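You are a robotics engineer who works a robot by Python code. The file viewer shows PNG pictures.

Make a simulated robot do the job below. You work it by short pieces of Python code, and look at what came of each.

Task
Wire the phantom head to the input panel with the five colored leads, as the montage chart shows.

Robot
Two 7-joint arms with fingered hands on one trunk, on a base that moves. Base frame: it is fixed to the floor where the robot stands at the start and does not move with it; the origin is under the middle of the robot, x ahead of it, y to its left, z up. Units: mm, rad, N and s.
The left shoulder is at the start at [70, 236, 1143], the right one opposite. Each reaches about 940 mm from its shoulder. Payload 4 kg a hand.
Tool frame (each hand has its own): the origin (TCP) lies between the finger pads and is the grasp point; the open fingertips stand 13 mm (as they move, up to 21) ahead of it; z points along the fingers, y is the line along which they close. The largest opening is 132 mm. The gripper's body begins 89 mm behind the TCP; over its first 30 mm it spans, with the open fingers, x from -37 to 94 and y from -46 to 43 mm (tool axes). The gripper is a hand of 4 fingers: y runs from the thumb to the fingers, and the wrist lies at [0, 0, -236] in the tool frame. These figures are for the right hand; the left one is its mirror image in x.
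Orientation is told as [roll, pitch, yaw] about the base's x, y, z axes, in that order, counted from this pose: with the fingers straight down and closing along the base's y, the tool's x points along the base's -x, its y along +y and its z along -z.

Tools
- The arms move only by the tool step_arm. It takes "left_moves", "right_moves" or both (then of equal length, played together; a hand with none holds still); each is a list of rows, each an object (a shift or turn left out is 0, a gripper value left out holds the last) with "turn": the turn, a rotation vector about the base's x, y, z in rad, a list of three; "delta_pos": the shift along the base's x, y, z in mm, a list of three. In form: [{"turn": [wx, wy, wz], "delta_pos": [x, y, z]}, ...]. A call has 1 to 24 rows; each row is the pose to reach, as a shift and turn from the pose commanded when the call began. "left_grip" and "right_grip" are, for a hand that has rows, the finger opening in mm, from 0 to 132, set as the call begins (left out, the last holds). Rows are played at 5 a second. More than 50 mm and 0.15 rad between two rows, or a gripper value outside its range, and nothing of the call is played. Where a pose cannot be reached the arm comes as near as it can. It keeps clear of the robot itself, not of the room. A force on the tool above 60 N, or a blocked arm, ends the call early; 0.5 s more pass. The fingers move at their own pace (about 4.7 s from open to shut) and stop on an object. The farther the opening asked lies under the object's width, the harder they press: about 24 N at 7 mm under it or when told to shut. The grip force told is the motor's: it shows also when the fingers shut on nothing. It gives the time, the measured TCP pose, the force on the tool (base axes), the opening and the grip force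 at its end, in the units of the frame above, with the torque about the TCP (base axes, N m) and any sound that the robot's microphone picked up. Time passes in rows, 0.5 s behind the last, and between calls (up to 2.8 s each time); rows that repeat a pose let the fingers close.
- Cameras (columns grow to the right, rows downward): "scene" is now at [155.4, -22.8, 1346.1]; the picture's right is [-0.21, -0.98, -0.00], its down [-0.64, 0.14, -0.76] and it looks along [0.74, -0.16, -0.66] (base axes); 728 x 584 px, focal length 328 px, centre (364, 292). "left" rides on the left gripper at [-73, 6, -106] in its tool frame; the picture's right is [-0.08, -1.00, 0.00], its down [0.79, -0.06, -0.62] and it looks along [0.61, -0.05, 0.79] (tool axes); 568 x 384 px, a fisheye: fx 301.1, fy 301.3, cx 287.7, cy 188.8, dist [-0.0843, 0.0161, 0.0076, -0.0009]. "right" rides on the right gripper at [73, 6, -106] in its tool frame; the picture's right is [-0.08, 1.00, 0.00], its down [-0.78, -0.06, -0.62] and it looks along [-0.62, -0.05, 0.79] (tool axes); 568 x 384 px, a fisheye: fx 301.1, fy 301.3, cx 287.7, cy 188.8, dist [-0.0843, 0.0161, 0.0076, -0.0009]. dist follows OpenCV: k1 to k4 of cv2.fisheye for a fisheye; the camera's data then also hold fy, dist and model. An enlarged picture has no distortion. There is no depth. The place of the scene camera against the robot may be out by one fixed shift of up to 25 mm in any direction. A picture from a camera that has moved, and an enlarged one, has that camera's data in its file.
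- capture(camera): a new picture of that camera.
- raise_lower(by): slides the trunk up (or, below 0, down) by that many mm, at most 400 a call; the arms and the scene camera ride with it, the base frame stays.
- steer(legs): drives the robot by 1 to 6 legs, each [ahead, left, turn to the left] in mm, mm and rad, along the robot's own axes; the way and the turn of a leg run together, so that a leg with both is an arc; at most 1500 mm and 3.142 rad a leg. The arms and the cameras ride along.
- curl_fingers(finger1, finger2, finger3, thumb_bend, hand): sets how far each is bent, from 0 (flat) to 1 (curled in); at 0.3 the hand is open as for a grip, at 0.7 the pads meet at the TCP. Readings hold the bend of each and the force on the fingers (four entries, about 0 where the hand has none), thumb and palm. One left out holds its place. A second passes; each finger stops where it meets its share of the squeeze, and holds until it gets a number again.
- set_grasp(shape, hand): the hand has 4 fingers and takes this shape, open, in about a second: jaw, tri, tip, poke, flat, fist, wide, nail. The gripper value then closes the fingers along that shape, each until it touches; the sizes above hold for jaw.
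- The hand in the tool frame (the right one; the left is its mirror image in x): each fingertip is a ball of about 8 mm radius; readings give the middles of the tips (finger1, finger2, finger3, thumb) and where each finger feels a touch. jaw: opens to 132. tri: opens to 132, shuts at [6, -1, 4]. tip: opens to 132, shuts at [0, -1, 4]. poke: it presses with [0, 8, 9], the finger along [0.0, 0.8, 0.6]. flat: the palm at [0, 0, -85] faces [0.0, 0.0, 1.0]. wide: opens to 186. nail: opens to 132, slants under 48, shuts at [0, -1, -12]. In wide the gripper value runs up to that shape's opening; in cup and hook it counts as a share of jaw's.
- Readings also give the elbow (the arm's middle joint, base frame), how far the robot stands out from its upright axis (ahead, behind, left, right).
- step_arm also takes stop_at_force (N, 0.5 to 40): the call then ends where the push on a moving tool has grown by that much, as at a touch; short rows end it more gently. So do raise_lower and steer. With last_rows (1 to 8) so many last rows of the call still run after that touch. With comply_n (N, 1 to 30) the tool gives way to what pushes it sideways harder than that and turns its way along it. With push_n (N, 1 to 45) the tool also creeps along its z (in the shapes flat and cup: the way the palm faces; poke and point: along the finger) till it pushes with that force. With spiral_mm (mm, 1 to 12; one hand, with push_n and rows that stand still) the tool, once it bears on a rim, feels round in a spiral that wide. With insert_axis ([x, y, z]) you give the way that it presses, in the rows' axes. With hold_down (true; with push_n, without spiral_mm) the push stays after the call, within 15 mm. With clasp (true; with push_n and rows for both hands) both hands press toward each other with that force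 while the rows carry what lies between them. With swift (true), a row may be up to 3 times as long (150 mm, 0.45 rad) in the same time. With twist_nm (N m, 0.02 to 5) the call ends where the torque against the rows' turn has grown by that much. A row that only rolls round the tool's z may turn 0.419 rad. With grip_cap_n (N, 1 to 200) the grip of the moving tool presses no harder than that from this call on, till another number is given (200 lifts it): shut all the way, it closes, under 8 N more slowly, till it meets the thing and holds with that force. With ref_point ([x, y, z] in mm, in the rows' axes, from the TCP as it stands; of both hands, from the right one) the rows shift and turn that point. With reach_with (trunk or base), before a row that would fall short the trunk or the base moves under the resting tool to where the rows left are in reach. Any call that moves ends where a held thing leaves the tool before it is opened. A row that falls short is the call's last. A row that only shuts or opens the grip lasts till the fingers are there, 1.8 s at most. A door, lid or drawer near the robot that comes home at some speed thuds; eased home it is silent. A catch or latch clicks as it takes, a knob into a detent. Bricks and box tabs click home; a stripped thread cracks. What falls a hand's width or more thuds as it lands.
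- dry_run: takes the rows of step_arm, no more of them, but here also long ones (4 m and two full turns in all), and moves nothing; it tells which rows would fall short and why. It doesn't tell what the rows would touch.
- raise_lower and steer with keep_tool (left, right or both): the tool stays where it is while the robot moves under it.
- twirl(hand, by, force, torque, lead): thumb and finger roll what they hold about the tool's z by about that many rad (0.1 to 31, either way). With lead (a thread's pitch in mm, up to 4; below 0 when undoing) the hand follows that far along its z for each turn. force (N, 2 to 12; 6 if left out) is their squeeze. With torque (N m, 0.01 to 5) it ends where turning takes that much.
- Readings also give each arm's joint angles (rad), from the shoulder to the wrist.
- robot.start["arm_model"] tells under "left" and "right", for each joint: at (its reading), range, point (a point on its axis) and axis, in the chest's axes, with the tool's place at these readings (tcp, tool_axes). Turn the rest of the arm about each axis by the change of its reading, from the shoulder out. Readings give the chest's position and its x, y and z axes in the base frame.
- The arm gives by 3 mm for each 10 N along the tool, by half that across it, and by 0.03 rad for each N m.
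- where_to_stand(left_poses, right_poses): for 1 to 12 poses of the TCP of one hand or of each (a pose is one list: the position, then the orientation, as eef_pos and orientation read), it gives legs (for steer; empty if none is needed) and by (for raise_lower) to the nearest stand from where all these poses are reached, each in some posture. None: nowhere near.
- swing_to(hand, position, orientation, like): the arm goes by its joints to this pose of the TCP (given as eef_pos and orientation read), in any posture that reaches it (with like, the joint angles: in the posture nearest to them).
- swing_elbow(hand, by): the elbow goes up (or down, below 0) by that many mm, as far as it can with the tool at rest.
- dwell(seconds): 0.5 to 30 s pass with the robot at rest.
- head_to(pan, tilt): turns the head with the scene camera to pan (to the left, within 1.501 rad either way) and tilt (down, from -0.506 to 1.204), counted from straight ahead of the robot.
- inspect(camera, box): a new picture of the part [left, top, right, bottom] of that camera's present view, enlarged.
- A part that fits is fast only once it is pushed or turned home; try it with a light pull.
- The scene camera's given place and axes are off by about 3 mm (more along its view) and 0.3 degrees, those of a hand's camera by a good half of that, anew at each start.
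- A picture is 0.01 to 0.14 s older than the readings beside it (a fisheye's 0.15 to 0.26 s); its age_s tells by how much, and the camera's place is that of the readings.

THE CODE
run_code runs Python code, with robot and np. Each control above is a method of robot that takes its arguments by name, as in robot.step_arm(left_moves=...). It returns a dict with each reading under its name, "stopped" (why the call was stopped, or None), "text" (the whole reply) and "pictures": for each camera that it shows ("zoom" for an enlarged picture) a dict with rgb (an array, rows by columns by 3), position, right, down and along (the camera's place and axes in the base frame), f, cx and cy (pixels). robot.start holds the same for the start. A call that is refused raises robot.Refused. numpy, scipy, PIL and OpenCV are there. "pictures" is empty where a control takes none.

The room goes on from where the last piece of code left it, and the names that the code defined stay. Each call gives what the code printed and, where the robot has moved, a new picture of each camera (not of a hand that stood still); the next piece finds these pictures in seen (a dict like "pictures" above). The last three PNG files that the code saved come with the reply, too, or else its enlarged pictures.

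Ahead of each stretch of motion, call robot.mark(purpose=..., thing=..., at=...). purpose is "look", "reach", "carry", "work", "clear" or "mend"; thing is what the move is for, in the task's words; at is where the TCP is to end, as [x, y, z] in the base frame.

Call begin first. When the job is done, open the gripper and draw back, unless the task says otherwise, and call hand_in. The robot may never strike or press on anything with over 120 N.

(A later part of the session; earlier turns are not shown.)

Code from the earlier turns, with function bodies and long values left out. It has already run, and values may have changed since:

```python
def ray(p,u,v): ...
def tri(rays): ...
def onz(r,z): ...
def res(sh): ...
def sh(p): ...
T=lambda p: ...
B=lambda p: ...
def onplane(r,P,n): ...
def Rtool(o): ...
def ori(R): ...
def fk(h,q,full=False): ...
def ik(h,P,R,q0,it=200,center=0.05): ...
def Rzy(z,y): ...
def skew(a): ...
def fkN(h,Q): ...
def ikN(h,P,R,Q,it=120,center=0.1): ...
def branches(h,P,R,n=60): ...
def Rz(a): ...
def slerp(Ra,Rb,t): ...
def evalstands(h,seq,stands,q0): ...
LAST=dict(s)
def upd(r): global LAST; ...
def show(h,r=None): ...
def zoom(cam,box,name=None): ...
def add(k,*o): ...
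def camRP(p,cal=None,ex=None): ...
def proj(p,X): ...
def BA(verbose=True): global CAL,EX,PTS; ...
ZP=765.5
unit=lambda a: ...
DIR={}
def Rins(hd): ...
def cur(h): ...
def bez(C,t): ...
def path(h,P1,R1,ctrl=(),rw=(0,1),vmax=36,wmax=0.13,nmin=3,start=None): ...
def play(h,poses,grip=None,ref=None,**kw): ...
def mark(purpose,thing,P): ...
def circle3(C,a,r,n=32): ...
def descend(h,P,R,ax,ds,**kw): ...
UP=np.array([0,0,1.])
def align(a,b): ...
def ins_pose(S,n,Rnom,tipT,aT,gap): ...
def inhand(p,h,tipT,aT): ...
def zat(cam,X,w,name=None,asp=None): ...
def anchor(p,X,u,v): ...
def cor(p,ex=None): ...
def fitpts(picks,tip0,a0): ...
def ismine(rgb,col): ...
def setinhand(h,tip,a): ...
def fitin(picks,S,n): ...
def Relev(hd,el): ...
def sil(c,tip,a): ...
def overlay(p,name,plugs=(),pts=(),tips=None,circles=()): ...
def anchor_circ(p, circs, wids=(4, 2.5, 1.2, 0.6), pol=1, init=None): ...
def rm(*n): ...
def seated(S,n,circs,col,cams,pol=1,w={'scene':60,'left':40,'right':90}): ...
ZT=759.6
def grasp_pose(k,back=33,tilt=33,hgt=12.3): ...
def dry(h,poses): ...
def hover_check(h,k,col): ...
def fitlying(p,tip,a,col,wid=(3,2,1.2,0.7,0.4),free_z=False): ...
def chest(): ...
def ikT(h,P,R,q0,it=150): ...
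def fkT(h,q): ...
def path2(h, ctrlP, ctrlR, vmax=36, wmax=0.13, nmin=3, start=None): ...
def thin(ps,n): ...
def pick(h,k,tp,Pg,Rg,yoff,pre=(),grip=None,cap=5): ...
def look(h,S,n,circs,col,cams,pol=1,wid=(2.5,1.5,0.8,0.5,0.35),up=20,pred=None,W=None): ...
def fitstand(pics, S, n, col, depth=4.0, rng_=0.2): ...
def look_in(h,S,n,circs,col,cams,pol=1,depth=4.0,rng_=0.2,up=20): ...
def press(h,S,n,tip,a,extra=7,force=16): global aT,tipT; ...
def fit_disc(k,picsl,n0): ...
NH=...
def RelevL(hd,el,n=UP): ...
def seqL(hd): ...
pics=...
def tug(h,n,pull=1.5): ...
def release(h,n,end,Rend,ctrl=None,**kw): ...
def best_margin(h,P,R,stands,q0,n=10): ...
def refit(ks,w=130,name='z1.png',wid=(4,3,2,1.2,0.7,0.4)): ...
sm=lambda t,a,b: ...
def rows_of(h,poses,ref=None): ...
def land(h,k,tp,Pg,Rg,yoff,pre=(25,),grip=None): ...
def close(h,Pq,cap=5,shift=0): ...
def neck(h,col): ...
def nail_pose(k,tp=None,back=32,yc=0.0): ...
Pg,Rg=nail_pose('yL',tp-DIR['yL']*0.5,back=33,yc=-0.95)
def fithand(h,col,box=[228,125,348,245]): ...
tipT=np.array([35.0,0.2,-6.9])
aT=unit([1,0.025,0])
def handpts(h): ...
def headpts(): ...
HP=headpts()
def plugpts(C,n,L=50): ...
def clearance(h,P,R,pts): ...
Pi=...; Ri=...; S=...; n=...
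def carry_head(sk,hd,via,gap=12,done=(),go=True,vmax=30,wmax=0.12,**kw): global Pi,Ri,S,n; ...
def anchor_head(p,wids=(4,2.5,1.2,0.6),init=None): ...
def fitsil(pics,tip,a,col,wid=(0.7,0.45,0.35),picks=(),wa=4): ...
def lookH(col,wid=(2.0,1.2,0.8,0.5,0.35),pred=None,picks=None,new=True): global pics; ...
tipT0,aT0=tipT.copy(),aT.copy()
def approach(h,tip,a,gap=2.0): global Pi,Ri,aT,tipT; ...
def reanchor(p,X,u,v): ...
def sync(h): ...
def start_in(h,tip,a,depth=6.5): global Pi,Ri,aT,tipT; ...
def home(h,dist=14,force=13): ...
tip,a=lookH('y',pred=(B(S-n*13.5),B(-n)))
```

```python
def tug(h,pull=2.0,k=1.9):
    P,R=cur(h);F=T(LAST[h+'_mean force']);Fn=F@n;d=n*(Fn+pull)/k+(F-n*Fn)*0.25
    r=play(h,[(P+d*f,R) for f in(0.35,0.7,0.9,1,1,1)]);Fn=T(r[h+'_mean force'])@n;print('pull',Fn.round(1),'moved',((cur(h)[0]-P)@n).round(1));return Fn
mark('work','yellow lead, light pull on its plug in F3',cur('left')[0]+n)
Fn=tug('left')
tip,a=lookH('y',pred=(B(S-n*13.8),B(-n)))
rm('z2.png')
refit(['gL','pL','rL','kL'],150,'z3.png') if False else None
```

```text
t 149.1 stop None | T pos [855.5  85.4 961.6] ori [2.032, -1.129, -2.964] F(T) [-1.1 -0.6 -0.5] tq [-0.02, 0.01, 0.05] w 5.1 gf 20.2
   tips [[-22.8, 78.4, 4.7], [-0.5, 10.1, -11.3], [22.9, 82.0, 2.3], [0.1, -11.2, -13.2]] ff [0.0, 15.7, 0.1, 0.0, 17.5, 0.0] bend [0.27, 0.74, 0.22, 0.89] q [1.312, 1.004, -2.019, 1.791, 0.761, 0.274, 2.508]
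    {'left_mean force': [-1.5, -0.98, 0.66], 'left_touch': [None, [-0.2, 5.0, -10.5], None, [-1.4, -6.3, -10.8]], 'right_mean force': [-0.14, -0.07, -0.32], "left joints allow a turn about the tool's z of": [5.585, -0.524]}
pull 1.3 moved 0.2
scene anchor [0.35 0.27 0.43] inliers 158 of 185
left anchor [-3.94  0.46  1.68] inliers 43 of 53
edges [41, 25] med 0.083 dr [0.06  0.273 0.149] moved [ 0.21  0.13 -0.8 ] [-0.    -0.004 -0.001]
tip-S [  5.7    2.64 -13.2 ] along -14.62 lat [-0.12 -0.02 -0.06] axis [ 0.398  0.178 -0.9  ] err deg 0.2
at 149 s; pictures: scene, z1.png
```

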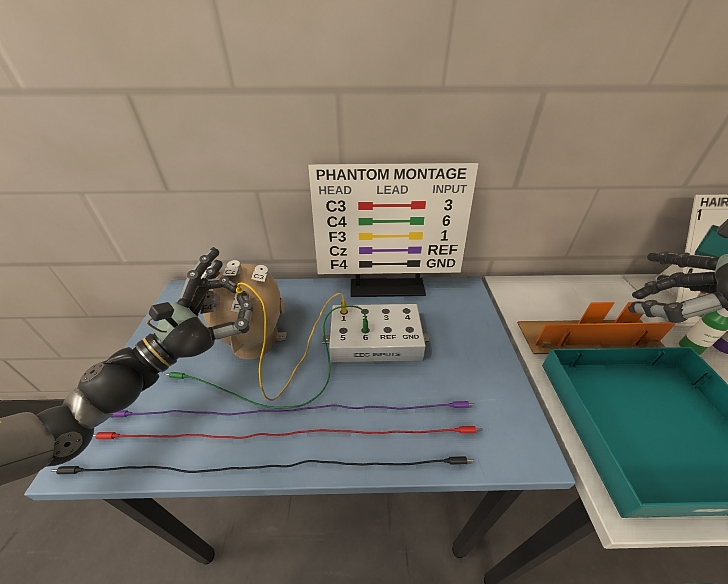

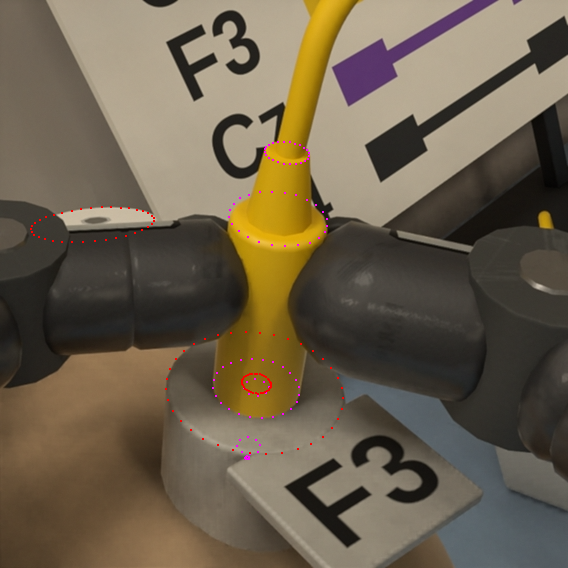

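```python
P,R=cur('left');r=play('left',[(P+n*1.0,R)]*4);print('pull',T(r['left_mean force'])@n)
tip,a=lookH('y',pred=(B(S-n*14.2),B(-n)))
rm('z2.png')
p=refit(['rL','kL'],150,'z3.png')
```

```text
t 150.0 stop None | T pos [855.1  85.7 961.9] ori [2.034, -1.129, -2.965] F(T) [ 1.  -1.6 -3. ] tq [-0.04, -0.05, -0.01] w 4.7 gf 19.5
   tips [[-22.8, 78.4, 4.7], [-0.5, 10.1, -11.3], [22.9, 82.0, 2.3], [0.1, -11.2, -13.2]] ff [0.1, 15.2, 0.0, 0.0, 16.8, 0.0] bend [0.27, 0.74, 0.22, 0.89] q [1.312, 1.007, -2.019, 1.794, 0.761, 0.274, 2.506]
    {'left_mean force': [0.4, -1.19, -2.53], 'left_touch': [None, [-0.6, 5.4, -9.5], None, [-0.5, -5.4, -11.6]], 'right_mean force': [-0.21, 0.02, 0.25], "left joints allow a turn about the tool's z of": [5.585, -0.524]}
pull -2.3236761593433304
scene anchor [0.67 0.41 0.2 ] inliers 154 of 183
left anchor [-4.04  0.25  1.6 ] inliers 41 of 50
edges [44, 22] med 0.06 dr [0.015 0.157 0.195] moved [-0.27  0.   -0.5 ] [ 0.001 -0.008 -0.001]
tip-S [  5.39   2.59 -13.27] along -14.55 lat [-0.4  -0.06 -0.19] axis [ 0.399  0.174 -0.9  ] err deg 0.4
lying fit: n 77 moved [-0.93  0.69  0.  ] dir [0.007 1.    0.   ]
rL [687.5 357.8 765.5] [0.007 1.    0.   ]
lying fit: n 75 moved [ 0.86 -0.01 -0.  ] dir [-0.006  1.     0.   ]
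kL [630.4 386.5 765.5] [-0.006  1.     0.   ]
at 150 s; pictures: scene, z1.png, z3.png
```

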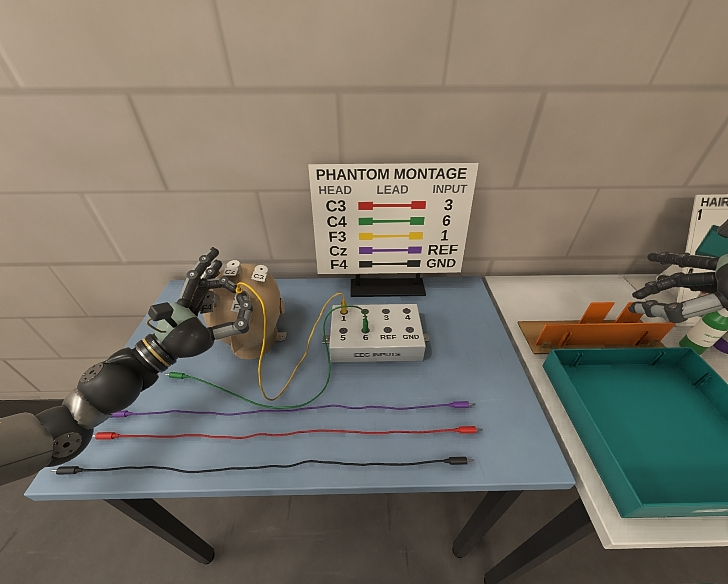

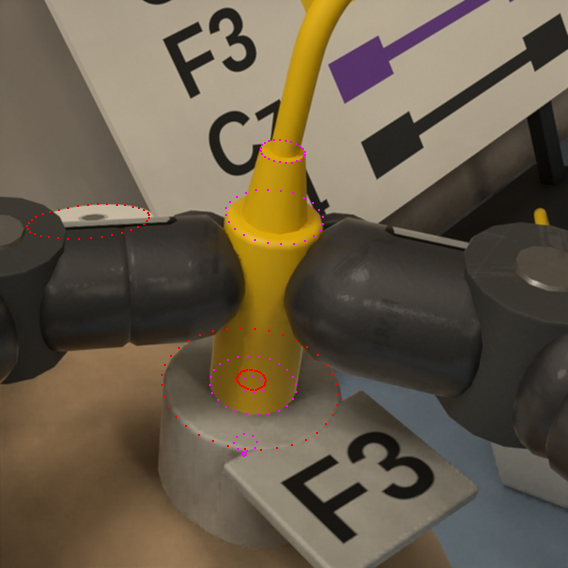

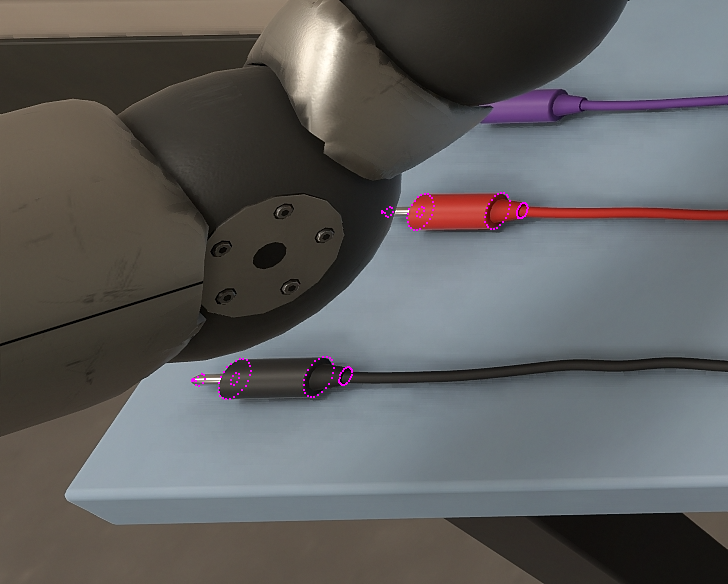

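```python
k1=zoom('left',[130,130,290,260],'z1.png');k2=zoom('left',[320,140,480,280],'z2.png')
print({a:k1[a] for a in('f','cx','cy')},{a:k2[a] for a in('f','cx','cy')})
```

```text
{'f': 918.2, 'cx': 560.6, 'cy': 260.7} {'f': 799.7, 'cx': -86.7, 'cy': 208.5}
at 150 s; pictures: z1.png, z2.png
```

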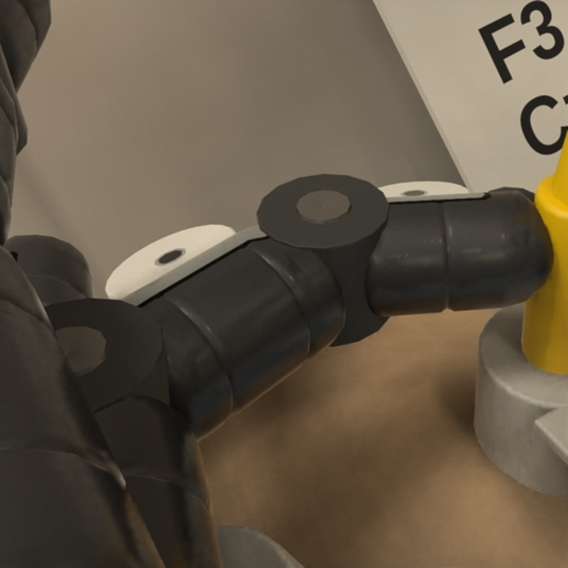

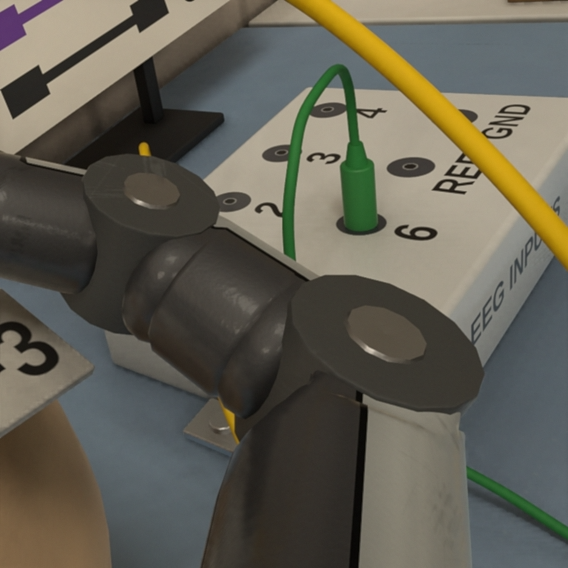

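```python
sync('left');Pl=np.array(LAST['left_eef_pos']);Rl=Rtool(LAST['left_orientation'])
for nm,p,q,x in[('fDIP',k1,(323,211),-9),('fDIP edge',k1,(258,217),-9),('fPIP',k1,(78,354),-10),('tDIP',k2,(151,195),-10.5),('tDIP edge',k2,(218,207),-10.5),('tPIP',k2,(385,340),-11.5)]:
    print(nm,(Rl.T@(onplane(ray(cor(p),*q),Pl+Rl[:,0]*x,Rl[:,0])-Pl)).round(1))
```

```text
fDIP [ -9.   30.3 -18.5]
fDIP edge [ -9.   37.3 -20.5]
fPIP [-10.   47.6 -45.1]
tDIP [-10.5 -30.1 -21. ]
tDIP edge [-10.5 -38.8 -22.8]
tPIP [-11.5 -50.1 -46.8]
at 150 s; pictures: none, as the robot has not moved
```

```python
def nail_pose(k,tp=None,back=33,yc=0.0,roll=1.5):
    a=DIR[k];y=np.cross([0,0,1],a);y=y*np.sign(y[0]);t=np.radians(roll);R=Rzy(-UP*np.cos(t)+y*np.sin(t),y*np.cos(t)+UP*np.sin(t))
    C=(T(PTS[k]) if tp is None else tp)-a*back;C[2]=ZT+9.9
    return C-R@np.array([0,yc,-12.0]),R
def leave_head(k,done,thing,via=None):
    global Pg,Rg
    Pg,Rg=nail_pose(k,yc=-0.95);Pp=Pg+UP*28;sync('left');P,R=cur('left');bk=-R[:,2]
    for sc in(1,1.1,1.2):
        ps=[(P,R)]*2+path2('left',[P+bk*70+n*45,np.array(via or [720,300,1020.]),Pp+UP*110,Pp],[R,R,Rg,Rg],vmax=32*sc,wmax=0.122*sc)
        if len(ps)<=24: break
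    ob=np.vstack([HP]+[plugpts(T(PTS[j]),NH[j],60) for j in done[:-1]])
    print(len(ps),[round(clearance('left',p_,R_,ob)[0]) for p_,R_ in ps]);print([round(clearance('left',p_,R_,plugpts(T(PTS[done[-1]]),NH[done[-1]],60))[0]) for p_,R_ in ps[:10]])
    rr=dry('left',thin(ps[2:],23)+[(Pg-UP*3,Rg)])
    return ps,rr['text'].startswith('every') and len(ps)<=24
ps,ok=leave_head('rL',['F3'],'red')
if ok:
    mark('reach','red lead, head end',Pg)
    r=play('left',ps,grip=16);print(sync('left'))
    tp,aa=hover_check('left','rL','r')
    h1=zat('scene',T(PTS['F3'])+[10,0,10],80);anchor_head(h1,wids=(1.5,0.9,0.6));overlay(h1,'z2.png',[(B(S-n*14.5),B(-n))])
```

```text
23 [-1, -1, 6, 19, 40, 56, 73, 91, 108, 123, 135, 137, 136, 134, 133, 132, 134, 137, 133, 131, 135, 140, 141]
[-4, -4, 1, 18, 48, 79, 109, 137, 160, 178]
every row is in reach
t 155.9 stop None | T pos [686.2 324.4 786.3] ori [0.027, 0.004, -1.775] F(T) [-0.5  0.3 -0.1] tq [-0.01, 0.03, 0.01] w 15.6 gf 0.0
   tips [[-22.6, 102.8, -12.3], [0.0, 16.3, -11.3], [23.7, 100.8, -11.2], [-0.2, -17.9, -13.3]] ff [0.1, 0.0, 0.0, 0.0, 0.0, 0.0] bend [0.0, 0.71, 0.02, 0.54] q [1.829, 1.059, -2.063, 1.796, -1.262, 0.047, 2.089]
    {"left joints allow a turn about the tool's z of": [5.061, -0.873]}
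[ 0.013  0.547 -1.23 ]
lying fit: n 74 moved [ 1.54  3.35 -2.25] dir [0.005 1.    0.   ]
scene anchor [ 1.18  0.5  -0.24] inliers 278 of 314
at 156 s; pictures: scene, left, z1.png, z2.png
```

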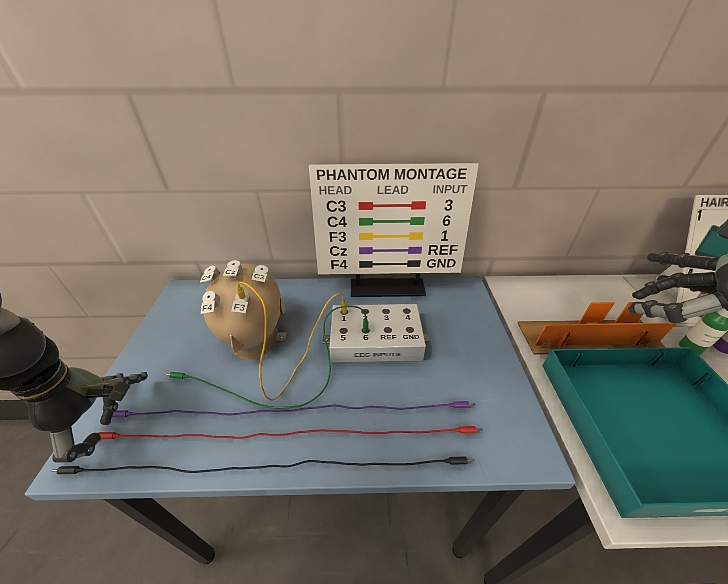

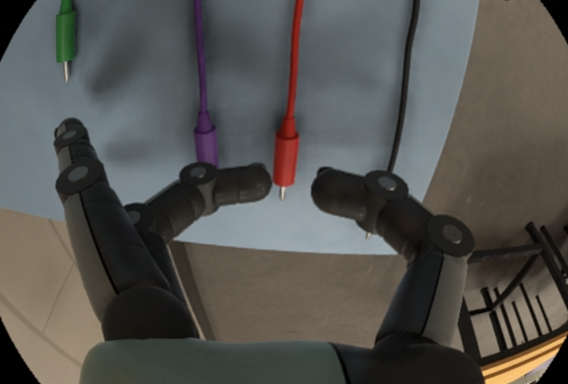

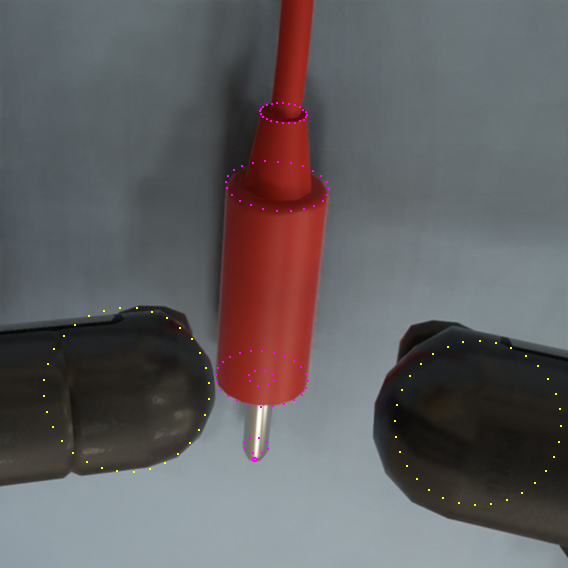

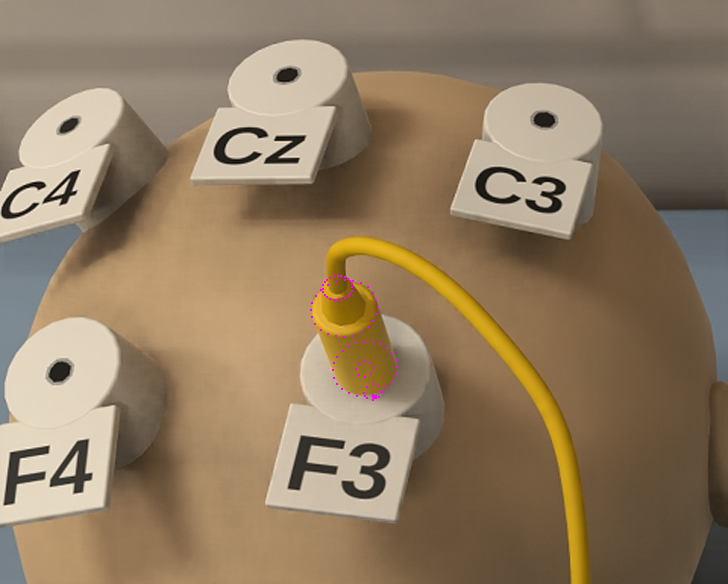

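```python
def land_nail(h,k,tp,shift=0,back=33,yc=-0.95):
    o=T(cor(zoom(h,[200,100,300,200]))['position']);dz=tp[2]-ZP;tq=tp+(o-tp)*(-dz*0.7)/(o[2]-tp[2])
    Pg,Rg=nail_pose(k,tq,back=back,yc=yc);y=unit(Rg[:,1]*[1,1,0])
    ds=[23,18,13,9,6.5,5,4,3,2,1,0,-1,-2,-3,-4,-5,-6];sy=[0,0,0,0,0.15,0.45,0.75,1]+[1]*9
    r=play(h,[(Pg+UP*d+y*f*shift,Rg) for d,f in zip(ds,sy)],stop_at_force=2.5);print('err',(Pg+y*shift-cur(h)[0]).round(1));return r
def close_nail(h,cap=5):
    P,R=cur(h);return play(h,[(P,R)]*6,grip=0,grip_cap_n=cap,push_n=3)
r=land_nail('left','rL',tp,shift=-6.5)
b1=zoom('left',[190,115,350,255],'z1.png')
if cur('left')[0][2]<758.7:
    r=close_nail('left');b1=zoom('left',[228,125,348,245],'z2.png')
```

```text
t 159.7 stop stopped in row 16 (left hand): the force on the tool changed by as much as was asked; the commanded pose now lies on the row's line, as far along as the tool got | T pos [684.  328.8 758.4] ori [0.026, -0.006, -1.775] F(T) [-0.4  0.5  0.7] tq [0.0, 0.0, 0.0] w 15.4 gf 0.1
   tips [[-22.6, 102.8, -12.3], [0.0, 16.3, -11.3], [23.7, 100.8, -11.2], [-0.6, -16.3, -11.9]] ff [0.0, 0.0, 0.0, 0.0, 0.7, 0.1] bend [0.0, 0.71, 0.02, 0.55] q [1.765, 1.059, -2.068, 1.768, -1.204, 0.021, 2.065]
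    {'left_touch': [None, None, None, [0.0, -18.4, -2.9]], "left joints allow a turn about the tool's z of": [5.061, -0.873], 'stopped in row 16 (left hand)': "the force on the tool changed by as much as was asked; the commanded pose now lies on the row's line, as far along as the tool got"}
err [-0.4 -2.  -0.9]
t 161.7 stop None | T pos [685.6 326.2 758.1] ori [0.039, -0.003, -1.773] F(T) [1.4 0.5 4.1] tq [-0.07, -0.31, 0.05] w 7.5 gf 5.3
   tips [[-22.8, 94.0, -4.3], [0.3, 11.3, -11.3], [22.7, 94.2, -5.4], [1.1, -13.4, -14.2]] ff [1.9, 3.5, 1.5, 0.0, 3.5, 0.1] bend [0.09, 0.73, 0.09, 0.89] q [1.765, 1.068, -2.066, 1.778, -1.196, 0.01, 2.065]
    {'left_mean force': [1.82, -0.25, 3.08], 'left_touch': [[-22.7, 93.6, 1.5], [-0.3, 5.1, -9.6], [23.3, 93.6, 1.2], [0.5, -7.1, -10.1]], 'right_mean force': [0.2, -0.01, 0.07], "left joints allow a turn about the tool's z of": [5.061, -0.873]}
at 162 s; pictures: scene, left, z1.png, z2.png
```

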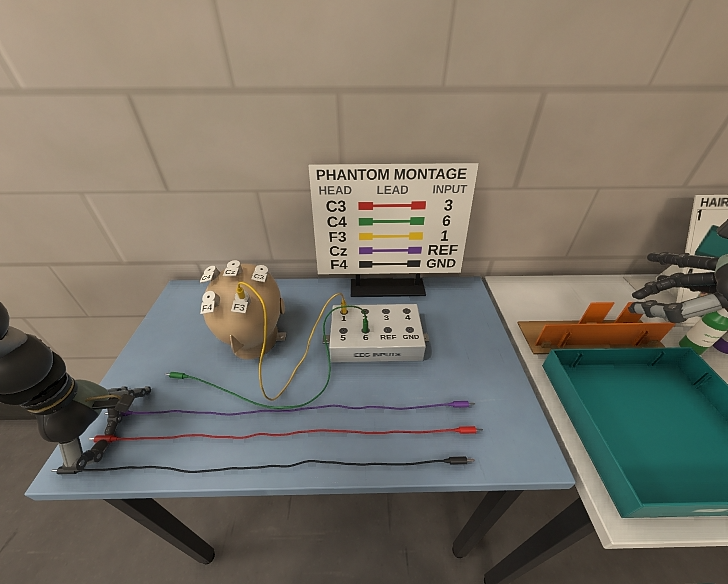

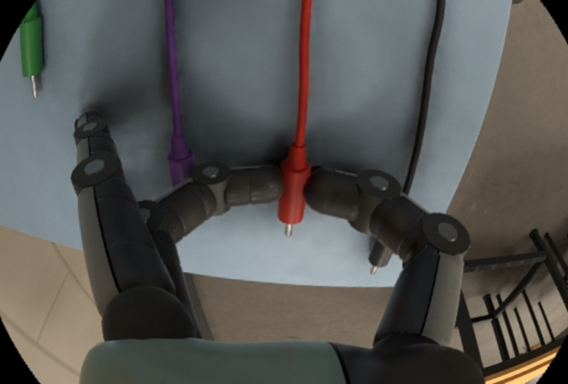

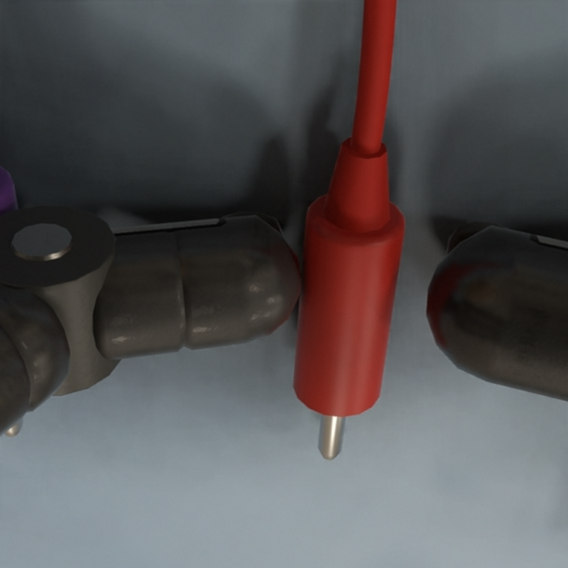

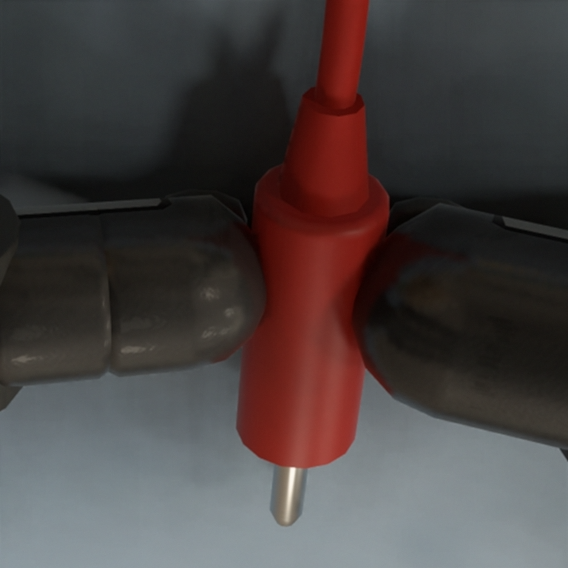

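```python
def lift_nail(h,col,thing,target):
    global tipT,aT,tipT0,aT0
    m=1 if h=='left' else -1
    P,R=cur(h);tipT=np.array([34.5*m,-0.5 if h=='left' else -2.5,-7.2]);aT=np.array([1.*m,0,0]);mark('carry',thing,target)
    r=play(h,[(P+UP*d,R) for d in(3,8,14,20,26,31,35)],grip=0,grip_cap_n=20);sync(h)
    tipT,aT=fithand(h,col);tipT0,aT0=tipT.copy(),aT.copy();return r
r=lift_nail('left','r','red lead, head end to C3',T(PTS['C3'])+NH['C3']*21)
def carry_head(sk,hd,ctrl,gap=12,done=(),extra=(),vmax=30,wmax=0.12):
    global S,n,Pi,Ri
    n=NH[sk];S=T(PTS[sk]);P,R=cur('left')
    Pi,Ri=ins_pose(S,n,RelevL(hd,0,n),tipT,aT,gap)
    for sc in(1,1.1,1.2,1.3,1.4,1.5):
        ps=path2('left',[P+[0,0,170]]+[np.array(c,float) for c in ctrl]+[Pi+n*110,Pi],[R,slerp(R,Ri,.6),Ri,Ri],vmax=vmax*sc,wmax=min(0.145,wmax*sc))
        if len(ps)<=24: break
    ob=np.vstack([HP]+[plugpts(T(PTS[j]),NH[j],65) for j in done]+list(extra))
    print(len(ps),[(p_.round().astype(int).tolist(),round(clearance('left',p_,R_,ob)[0])) for p_,R_ in ps])
    rr=dry('left',thin(ps,23)+[(Pi-n*(gap+20),Ri)]);return ps
YA=np.array([[835,72,998],[828,50,995],[815,35,960.]])
ps=carry_head('C3',4,[[690,60,1090],[800,-70,1130]],done=['F3'],extra=[YA])
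```

```text
t 163.6 stop None | T pos [684.3 327.  791.2] ori [0.027, -0.003, -1.777] F(T) [-0.6 -1.2 -0.2] tq [0.02, 0.02, 0.0] w 5.1 gf 20.1
   tips [[-22.8, 82.0, 2.9], [0.3, 8.7, -10.9], [22.3, 86.8, 0.3], [0.3, -13.2, -12.8]] ff [0.1, 15.2, 0.1, 0.0, 15.6, 0.0] bend [0.23, 0.74, 0.16, 0.9] q [1.822, 1.079, -2.032, 1.798, -1.286, 0.051, 2.075]
    {'left_touch': [None, [-0.1, 5.2, -10.0], None, [0.3, -6.5, -11.2]], "left joints allow a turn about the tool's z of": [5.061, -0.873]}
edges [49] med 0.019 dr [0.001 0.022 0.144] moved [-0.96 -0.1   0.12] [-0.004  0.     0.006]
(array([34.39 , -1.455, -7.341]), array([ 1.   , -0.004, -0.006]))
23 [([684, 327, 803], 142), ([684, 324, 824], 135), ([685, 314, 855], 124), ([686, 299, 883], 113), ([688, 280, 910], 93), ([691, 259, 934], 78), ([695, 236, 956], 70), ([701, 212, 977], 70), ([707, 188, 996], 79), ([715, 163, 1014], 64), ([724, 137, 1030], 52), ([736, 112, 1045], 55), ([749, 88, 1059], 47), ([765, 65, 1070], 53), ([783, 44, 1079], 69), ([805, 27, 1085], 87), ([831, 16, 1086], 91), ([858, 12, 1080], 81), ([884, 17, 1067], 66), ([906, 28, 1046], 43), ([921, 40, 1020], 26), ([926, 48, 1001], 21), ([927, 51, 991], 18)]
every row is in reach
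at 164 s; pictures: scene, left, z1.png
```

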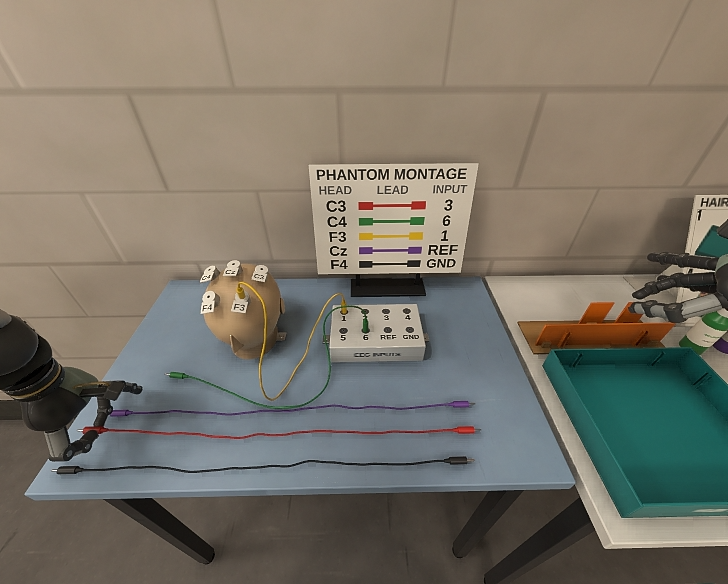

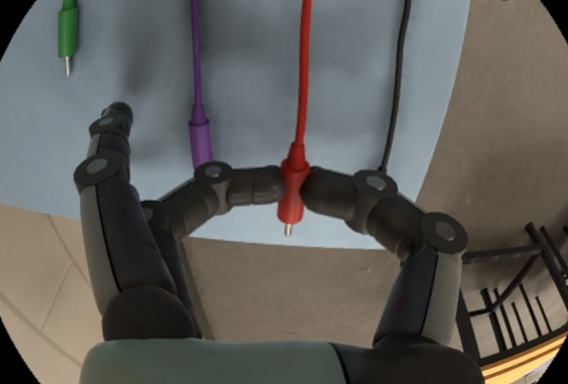

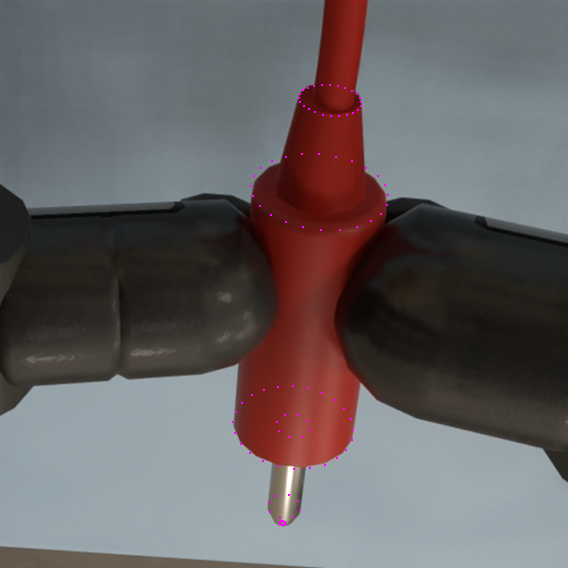

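```python
r=play('left',ps);print(sync('left'),Pi-cur('left')[0])
if r['stopped'] is None: tip,a=lookH('r')
```

```text
t 168.5 stop None | T pos [927.7  50.3 990.5] ori [0.407, -1.282, -2.105] F(T) [-0.6 -0.3 -0.5] tq [0.01, 0.02, 0.01] w 5.1 gf 19.9
   tips [[-22.8, 82.0, 2.9], [0.3, 8.7, -10.9], [22.3, 86.8, 0.3], [0.3, -13.2, -12.8]] ff [0.0, 15.2, 0.1, 0.1, 15.6, 0.0] bend [0.23, 0.74, 0.17, 0.9] q [1.545, 0.565, -1.677, 0.97, -0.524, 1.201, 2.435]
    {'left_touch': [None, [0.1, 4.8, -10.2], None, [0.9, -5.4, -10.2]], "left joints allow a turn about the tool's z of": [6.283, -1.396]}
[-0.631  0.045  0.524] [ 0.445  0.979 -0.038]
scene anchor [ 1.03  0.32 -0.16] inliers 166 of 205
left anchor [-1.21 -0.18  2.04] inliers 62 of 65
edges [44, 42] med 0.044 dr [0.022 0.001 0.131] moved [ 0.33  0.28 -0.24] [-0.     0.008  0.002]
tip-S [-2.59 -4.28 13.26] along 14.11 lat [-1.24 -0.37 -0.23] axis [ 0.091  0.282 -0.955] err deg 0.4
at 169 s; pictures: scene, left, z1.png, z2.png
```

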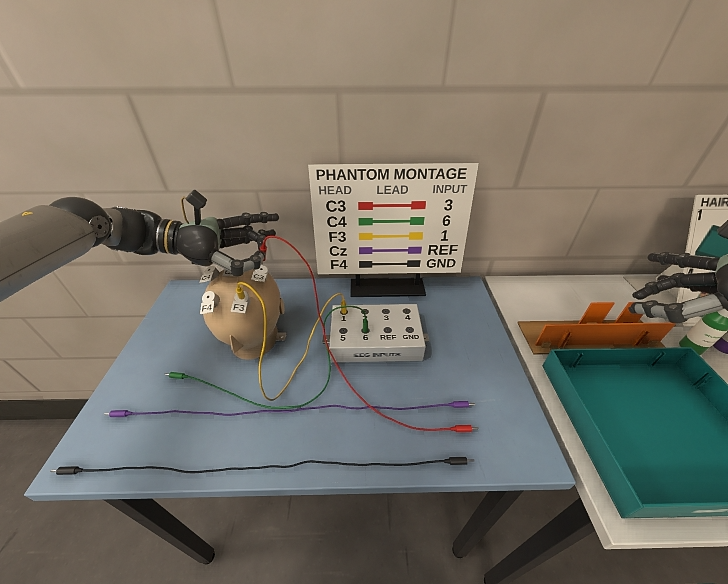

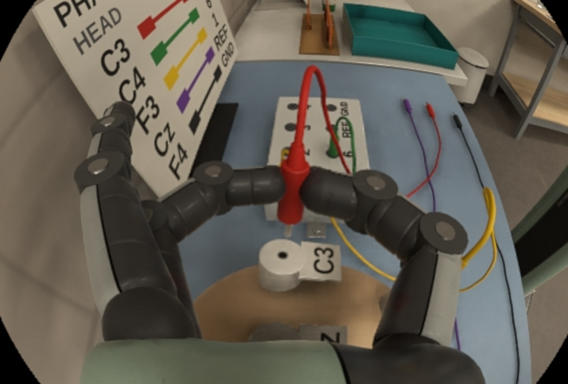

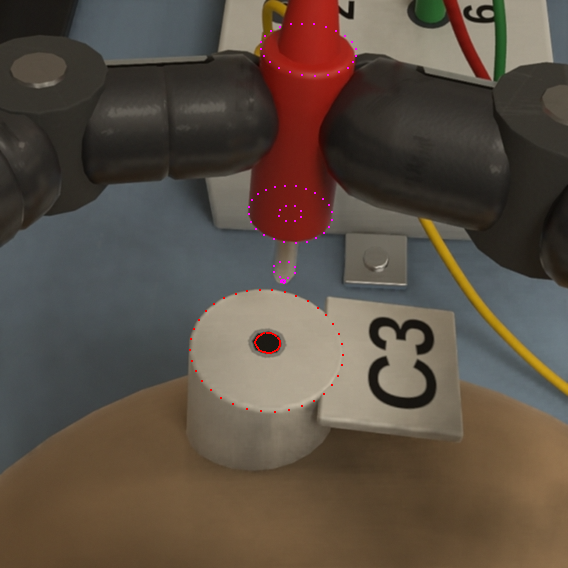

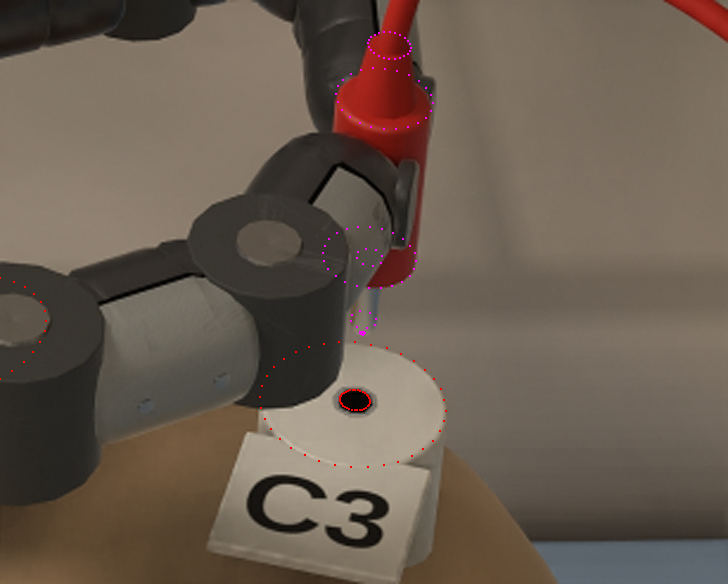

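```python
r=approach('left',tip,a);print(sync('left'))
tip,a=lookH('r')
```

```text
t 170.9 stop None | T pos [928.4  54.3 978.9] ori [0.403, -1.281, -2.101] F(T) [-0.3  0.1 -0.1] tq [-0.03, -0.04, 0.0] w 5.1 gf 20.4
   tips [[-22.8, 82.0, 2.9], [0.3, 8.7, -10.9], [22.3, 86.8, 0.3], [0.3, -13.2, -12.8]] ff [0.0, 15.2, 0.0, 0.0, 15.6, 0.0] bend [0.23, 0.74, 0.17, 0.9] q [1.529, 0.552, -1.691, 0.937, -0.515, 1.216, 2.417]
    {'left_touch': [None, [-0.3, 4.7, -9.9], None, [0.4, -6.0, -10.8]], "left joints allow a turn about the tool's z of": [6.283, -1.396]}
[0.856 0.009 0.854]
[ 1.324 -1.263  0.608]
scene anchor [ 1.93  0.89 -1.  ] inliers 115 of 153
left anchor [-1.98  0.43  1.44] inliers 56 of 64
edges [44, 28] med 0.063 dr [-0.033  0.004  0.209] moved [ 1.02 -0.17 -0.69] [ 0.007 -0.011 -0.002]
tip-S [ 0.03 -1.47  0.72] along 1.09 lat [ 0.14 -1.17 -0.33] axis [ 0.097  0.265 -0.959] err deg 0.7
at 171 s; pictures: scene, left, z1.png, z2.png
```

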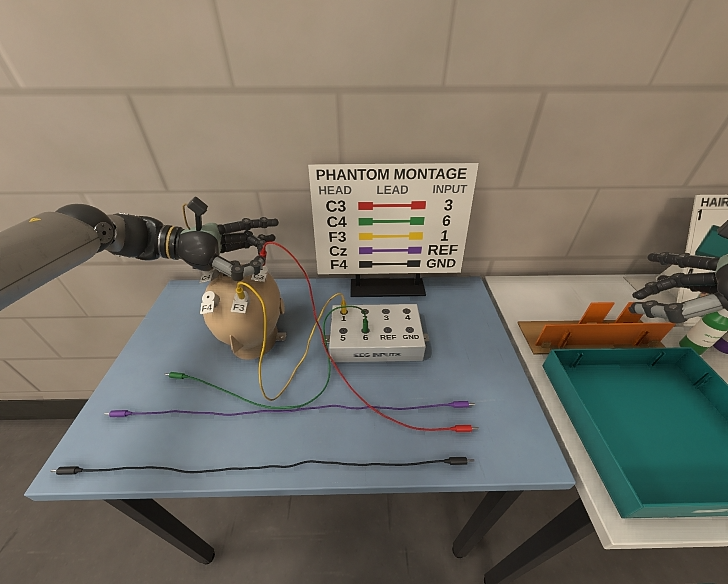

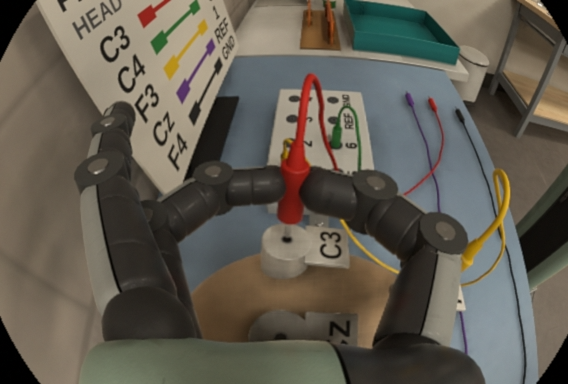

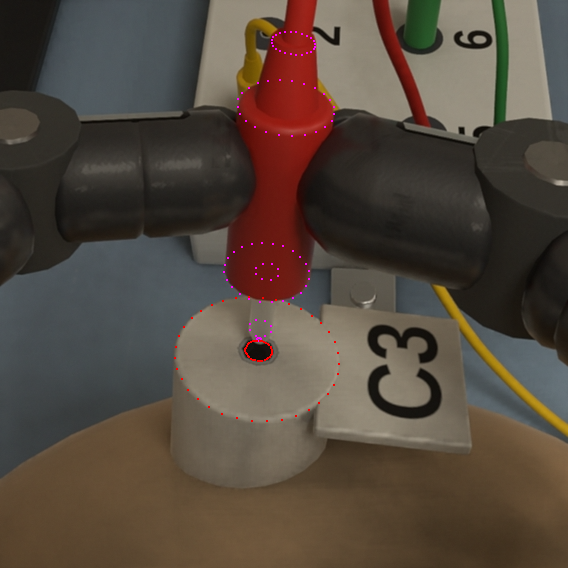

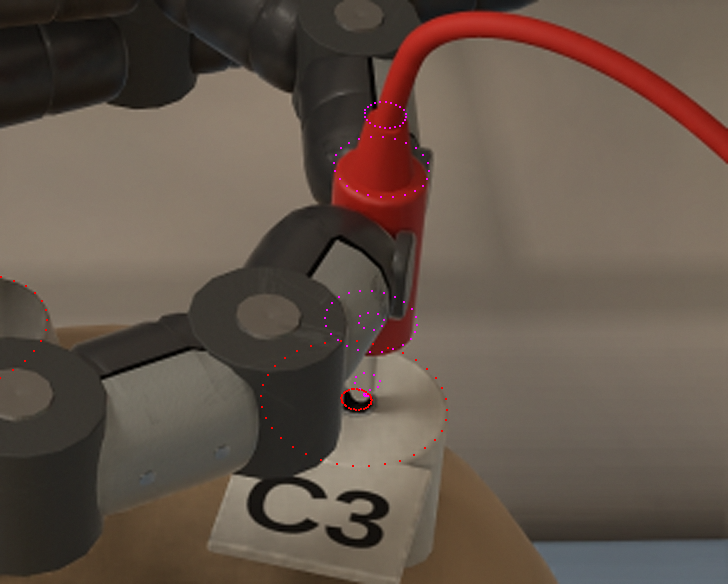

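```python
tip=S+n*0.9+np.array([0,-0.75,-0.2])
mark('work','red lead, press its plug into C3',cur('left')[0]-n*15)
r=start_in('left',tip,-n)
tip,a=lookH('r')
if (tip-S)@n<-3.2 and r['stopped'] is None:
    r=home('left');tip,a=lookH('r',pred=(B(S-n*14),B(-n)))
```

```text
t 173.0 stop None | T pos [929.7  57.3 973.4] ori [0.409, -1.28, -2.102] F(T) [ 1.  -0.7  2.3] tq [0.02, 0.02, 0.02] w 5.1 gf 20.2
   tips [[-22.8, 82.0, 2.9], [0.3, 10.3, -11.0], [22.3, 86.8, 0.3], [0.3, -13.2, -12.8]] ff [0.0, 15.5, 0.0, 0.0, 15.3, 0.0] bend [0.23, 0.74, 0.17, 0.9] q [1.524, 0.546, -1.7, 0.922, -0.511, 1.227, 2.409]
    {'left_mean force': [0.48, -0.55, 2.43], 'left_touch': [None, [0.0, 5.5, -10.0], None, [-0.1, -6.3, -10.4]], 'right_mean force': [0.4, -0.25, 0.21], "left joints allow a turn about the tool's z of": [6.283, -1.396]}
hand depth 6.3 Fn 2.4 Flat [0.8 0.2 0.1]
scene anchor [ 1.76  0.83 -0.93] inliers 123 of 152
left anchor [-2.01  0.93  3.27] inliers 48 of 50
edges [49, 34] med 0.053 dr [-0.01   0.045  0.125] moved [ 0.67 -0.82 -0.83] [ 0.016 -0.016 -0.003]
tip-S [ 0.48  1.28 -4.2 ] along -4.41 lat [0.06 0.06 0.02] axis [ 0.107  0.261 -0.959] err deg 1.2
t 175.6 stop None | T pos [931.8  58.8 962.9] ori [0.413, -1.277, -2.108] F(T) [ 0.2 -2.3  9. ] tq [0.12, 0.01, 0.01] w 5.1 gf 20.6
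   tips [[-22.8, 82.0, 2.9], [0.3, 10.3, -11.0], [22.3, 86.8, 0.3], [0.3, -13.2, -12.8]] ff [0.1, 15.6, 0.1, 0.0, 15.6, 0.0] bend [0.23, 0.74, 0.17, 0.9] q [1.511, 0.529, -1.716, 0.883, -0.501, 1.248, 2.395]
    {'left_mean force': [-0.61, -2.15, 9.21], 'left_touch': [None, [0.8, 4.7, -10.4], None, [-0.4, -6.2, -10.3]], 'right_mean force': [-0.28, 0.35, -0.14], "left joints allow a turn about the tool's z of": [6.283, -1.222], 'heard': 'snap'}
moved 10.5 Fn 9.4 Flat [0.7 0.4 0.2] heard snap
scene anchor [ 2.59  1.3  -1.71] inliers 108 of 155
left anchor [-0.76  1.32  2.32] inliers 29 of 31
edges [40, 28] med 0.043 dr [-0.021 -0.119  0.217] moved [-0.14 -0.02 -0.79] [-0.004 -0.005 -0.002]
tip-S [  1.19   3.85 -14.18] along -14.74 lat [-0.21 -0.23 -0.09] axis [ 0.091  0.272 -0.958] err deg 0.4
at 176 s; pictures: scene, left, z1.png, z2.png
```

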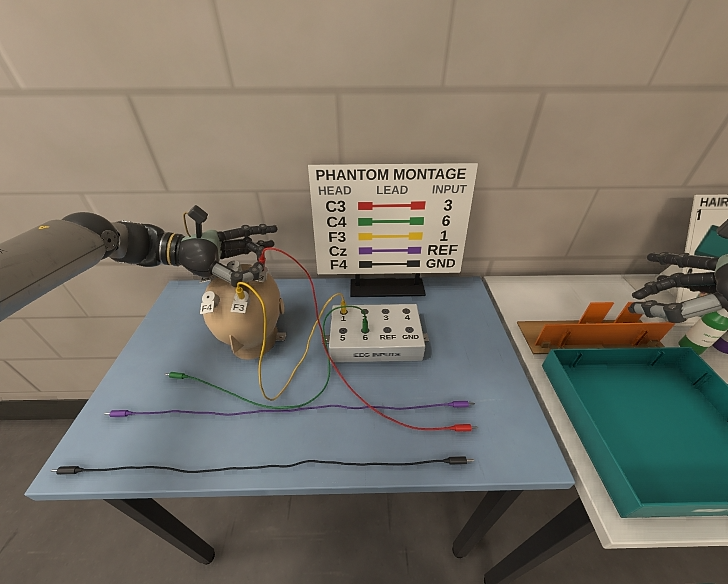

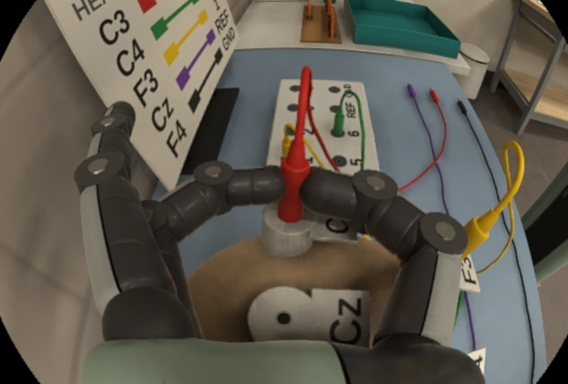

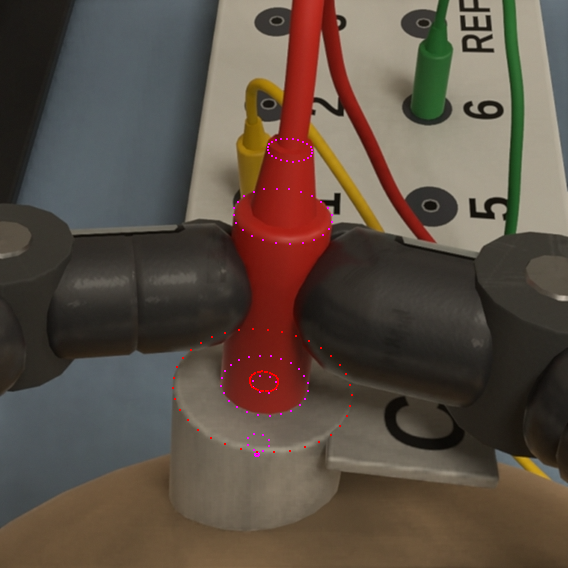

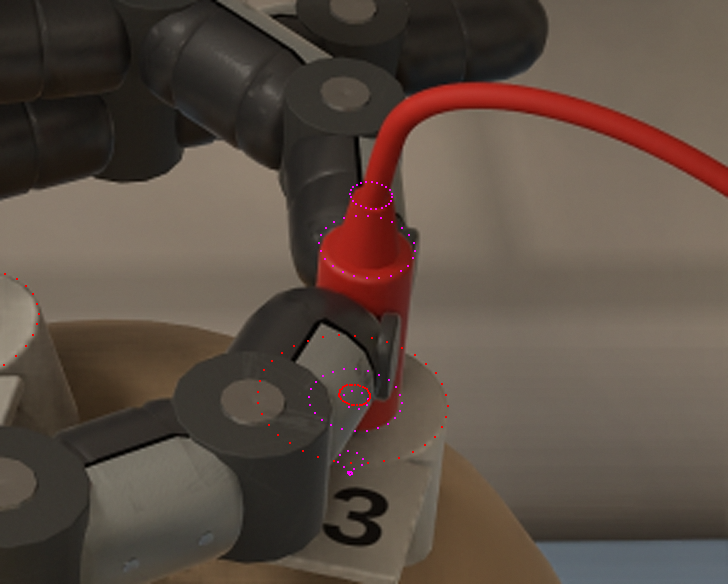

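```python
mark('work','red lead, light pull on its plug in C3',cur('left')[0]+n)
Fn=tug('left',pull=2.7,k=1.7)
tip,a=lookH('r',pred=(B(S-n*14.4),B(-n)));rm('z2.png')
p=refit(['pL','gL','kL'],150,'z3.png')
ps,ok=leave_head('pL',['F3','C3'],'purple',via=[820,330,1060])
```

```text
t 176.9 stop None | T pos [930.2  60.9 963.4] ori [0.403, -1.28, -2.095] F(T) [-1.5 -1.  -1.2] tq [0.01, 0.01, 0.04] w 5.1 gf 20.2
   tips [[-22.8, 82.0, 2.9], [0.2, 8.8, -11.2], [22.3, 86.8, 0.3], [0.3, -13.2, -12.8]] ff [0.1, 14.6, 0.0, 0.0, 16.2, 0.0] bend [0.23, 0.74, 0.17, 0.9] q [1.511, 0.536, -1.707, 0.895, -0.51, 1.241, 2.396]
    {'left_mean force': [-1.07, -1.04, -1.66], 'left_touch': [None, [0.8, 4.9, -9.6], None, [-0.4, -5.6, -11.5]], 'right_mean force': [-0.44, 0.05, 0.18], "left joints allow a turn about the tool's z of": [6.283, -1.222]}
pull -1.2 moved 0.0
scene anchor [ 2.32  1.19 -1.46] inliers 115 of 160
left anchor [-1.92  0.91  2.26] inliers 32 of 35
edges [39, 31] med 0.042 dr [ 0.016 -0.134  0.111] moved [-0.12  0.46  0.34] [-0.006  0.009  0.002]
tip-S [  1.25   4.45 -13.42] along -14.19 lat [-0.1   0.52  0.14] axis [ 0.089  0.286 -0.954] err deg 0.6
lying fit: n 78 moved [0.97 0.12 0.  ] dir [-0.014  1.     0.   ]
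pL [729.4 357.2 765.5] [-0.014  1.     0.   ]
lying fit: n 78 moved [1.06 0.07 0.  ] dir [0.148 0.989 0.   ]
gL [816.5 283.4 765.5] [0.148 0.989 0.   ]
lying fit: n 74 moved [-0.05  0.07 -0.01] dir [-0.009  1.     0.   ]
kL [630.4 386.6 765.5] [-0.009  1.     0.   ]
22 [2, 2, 10, 17, 28, 40, 44, 44, 52, 66, 81, 83, 85, 91, 99, 106, 108, 108, 111, 105, 106, 107]
[-5, -5, 2, 18, 46, 75, 101, 119, 136, 152]
every row is in reach
at 177 s; pictures: scene, z1.png, z3.png
```

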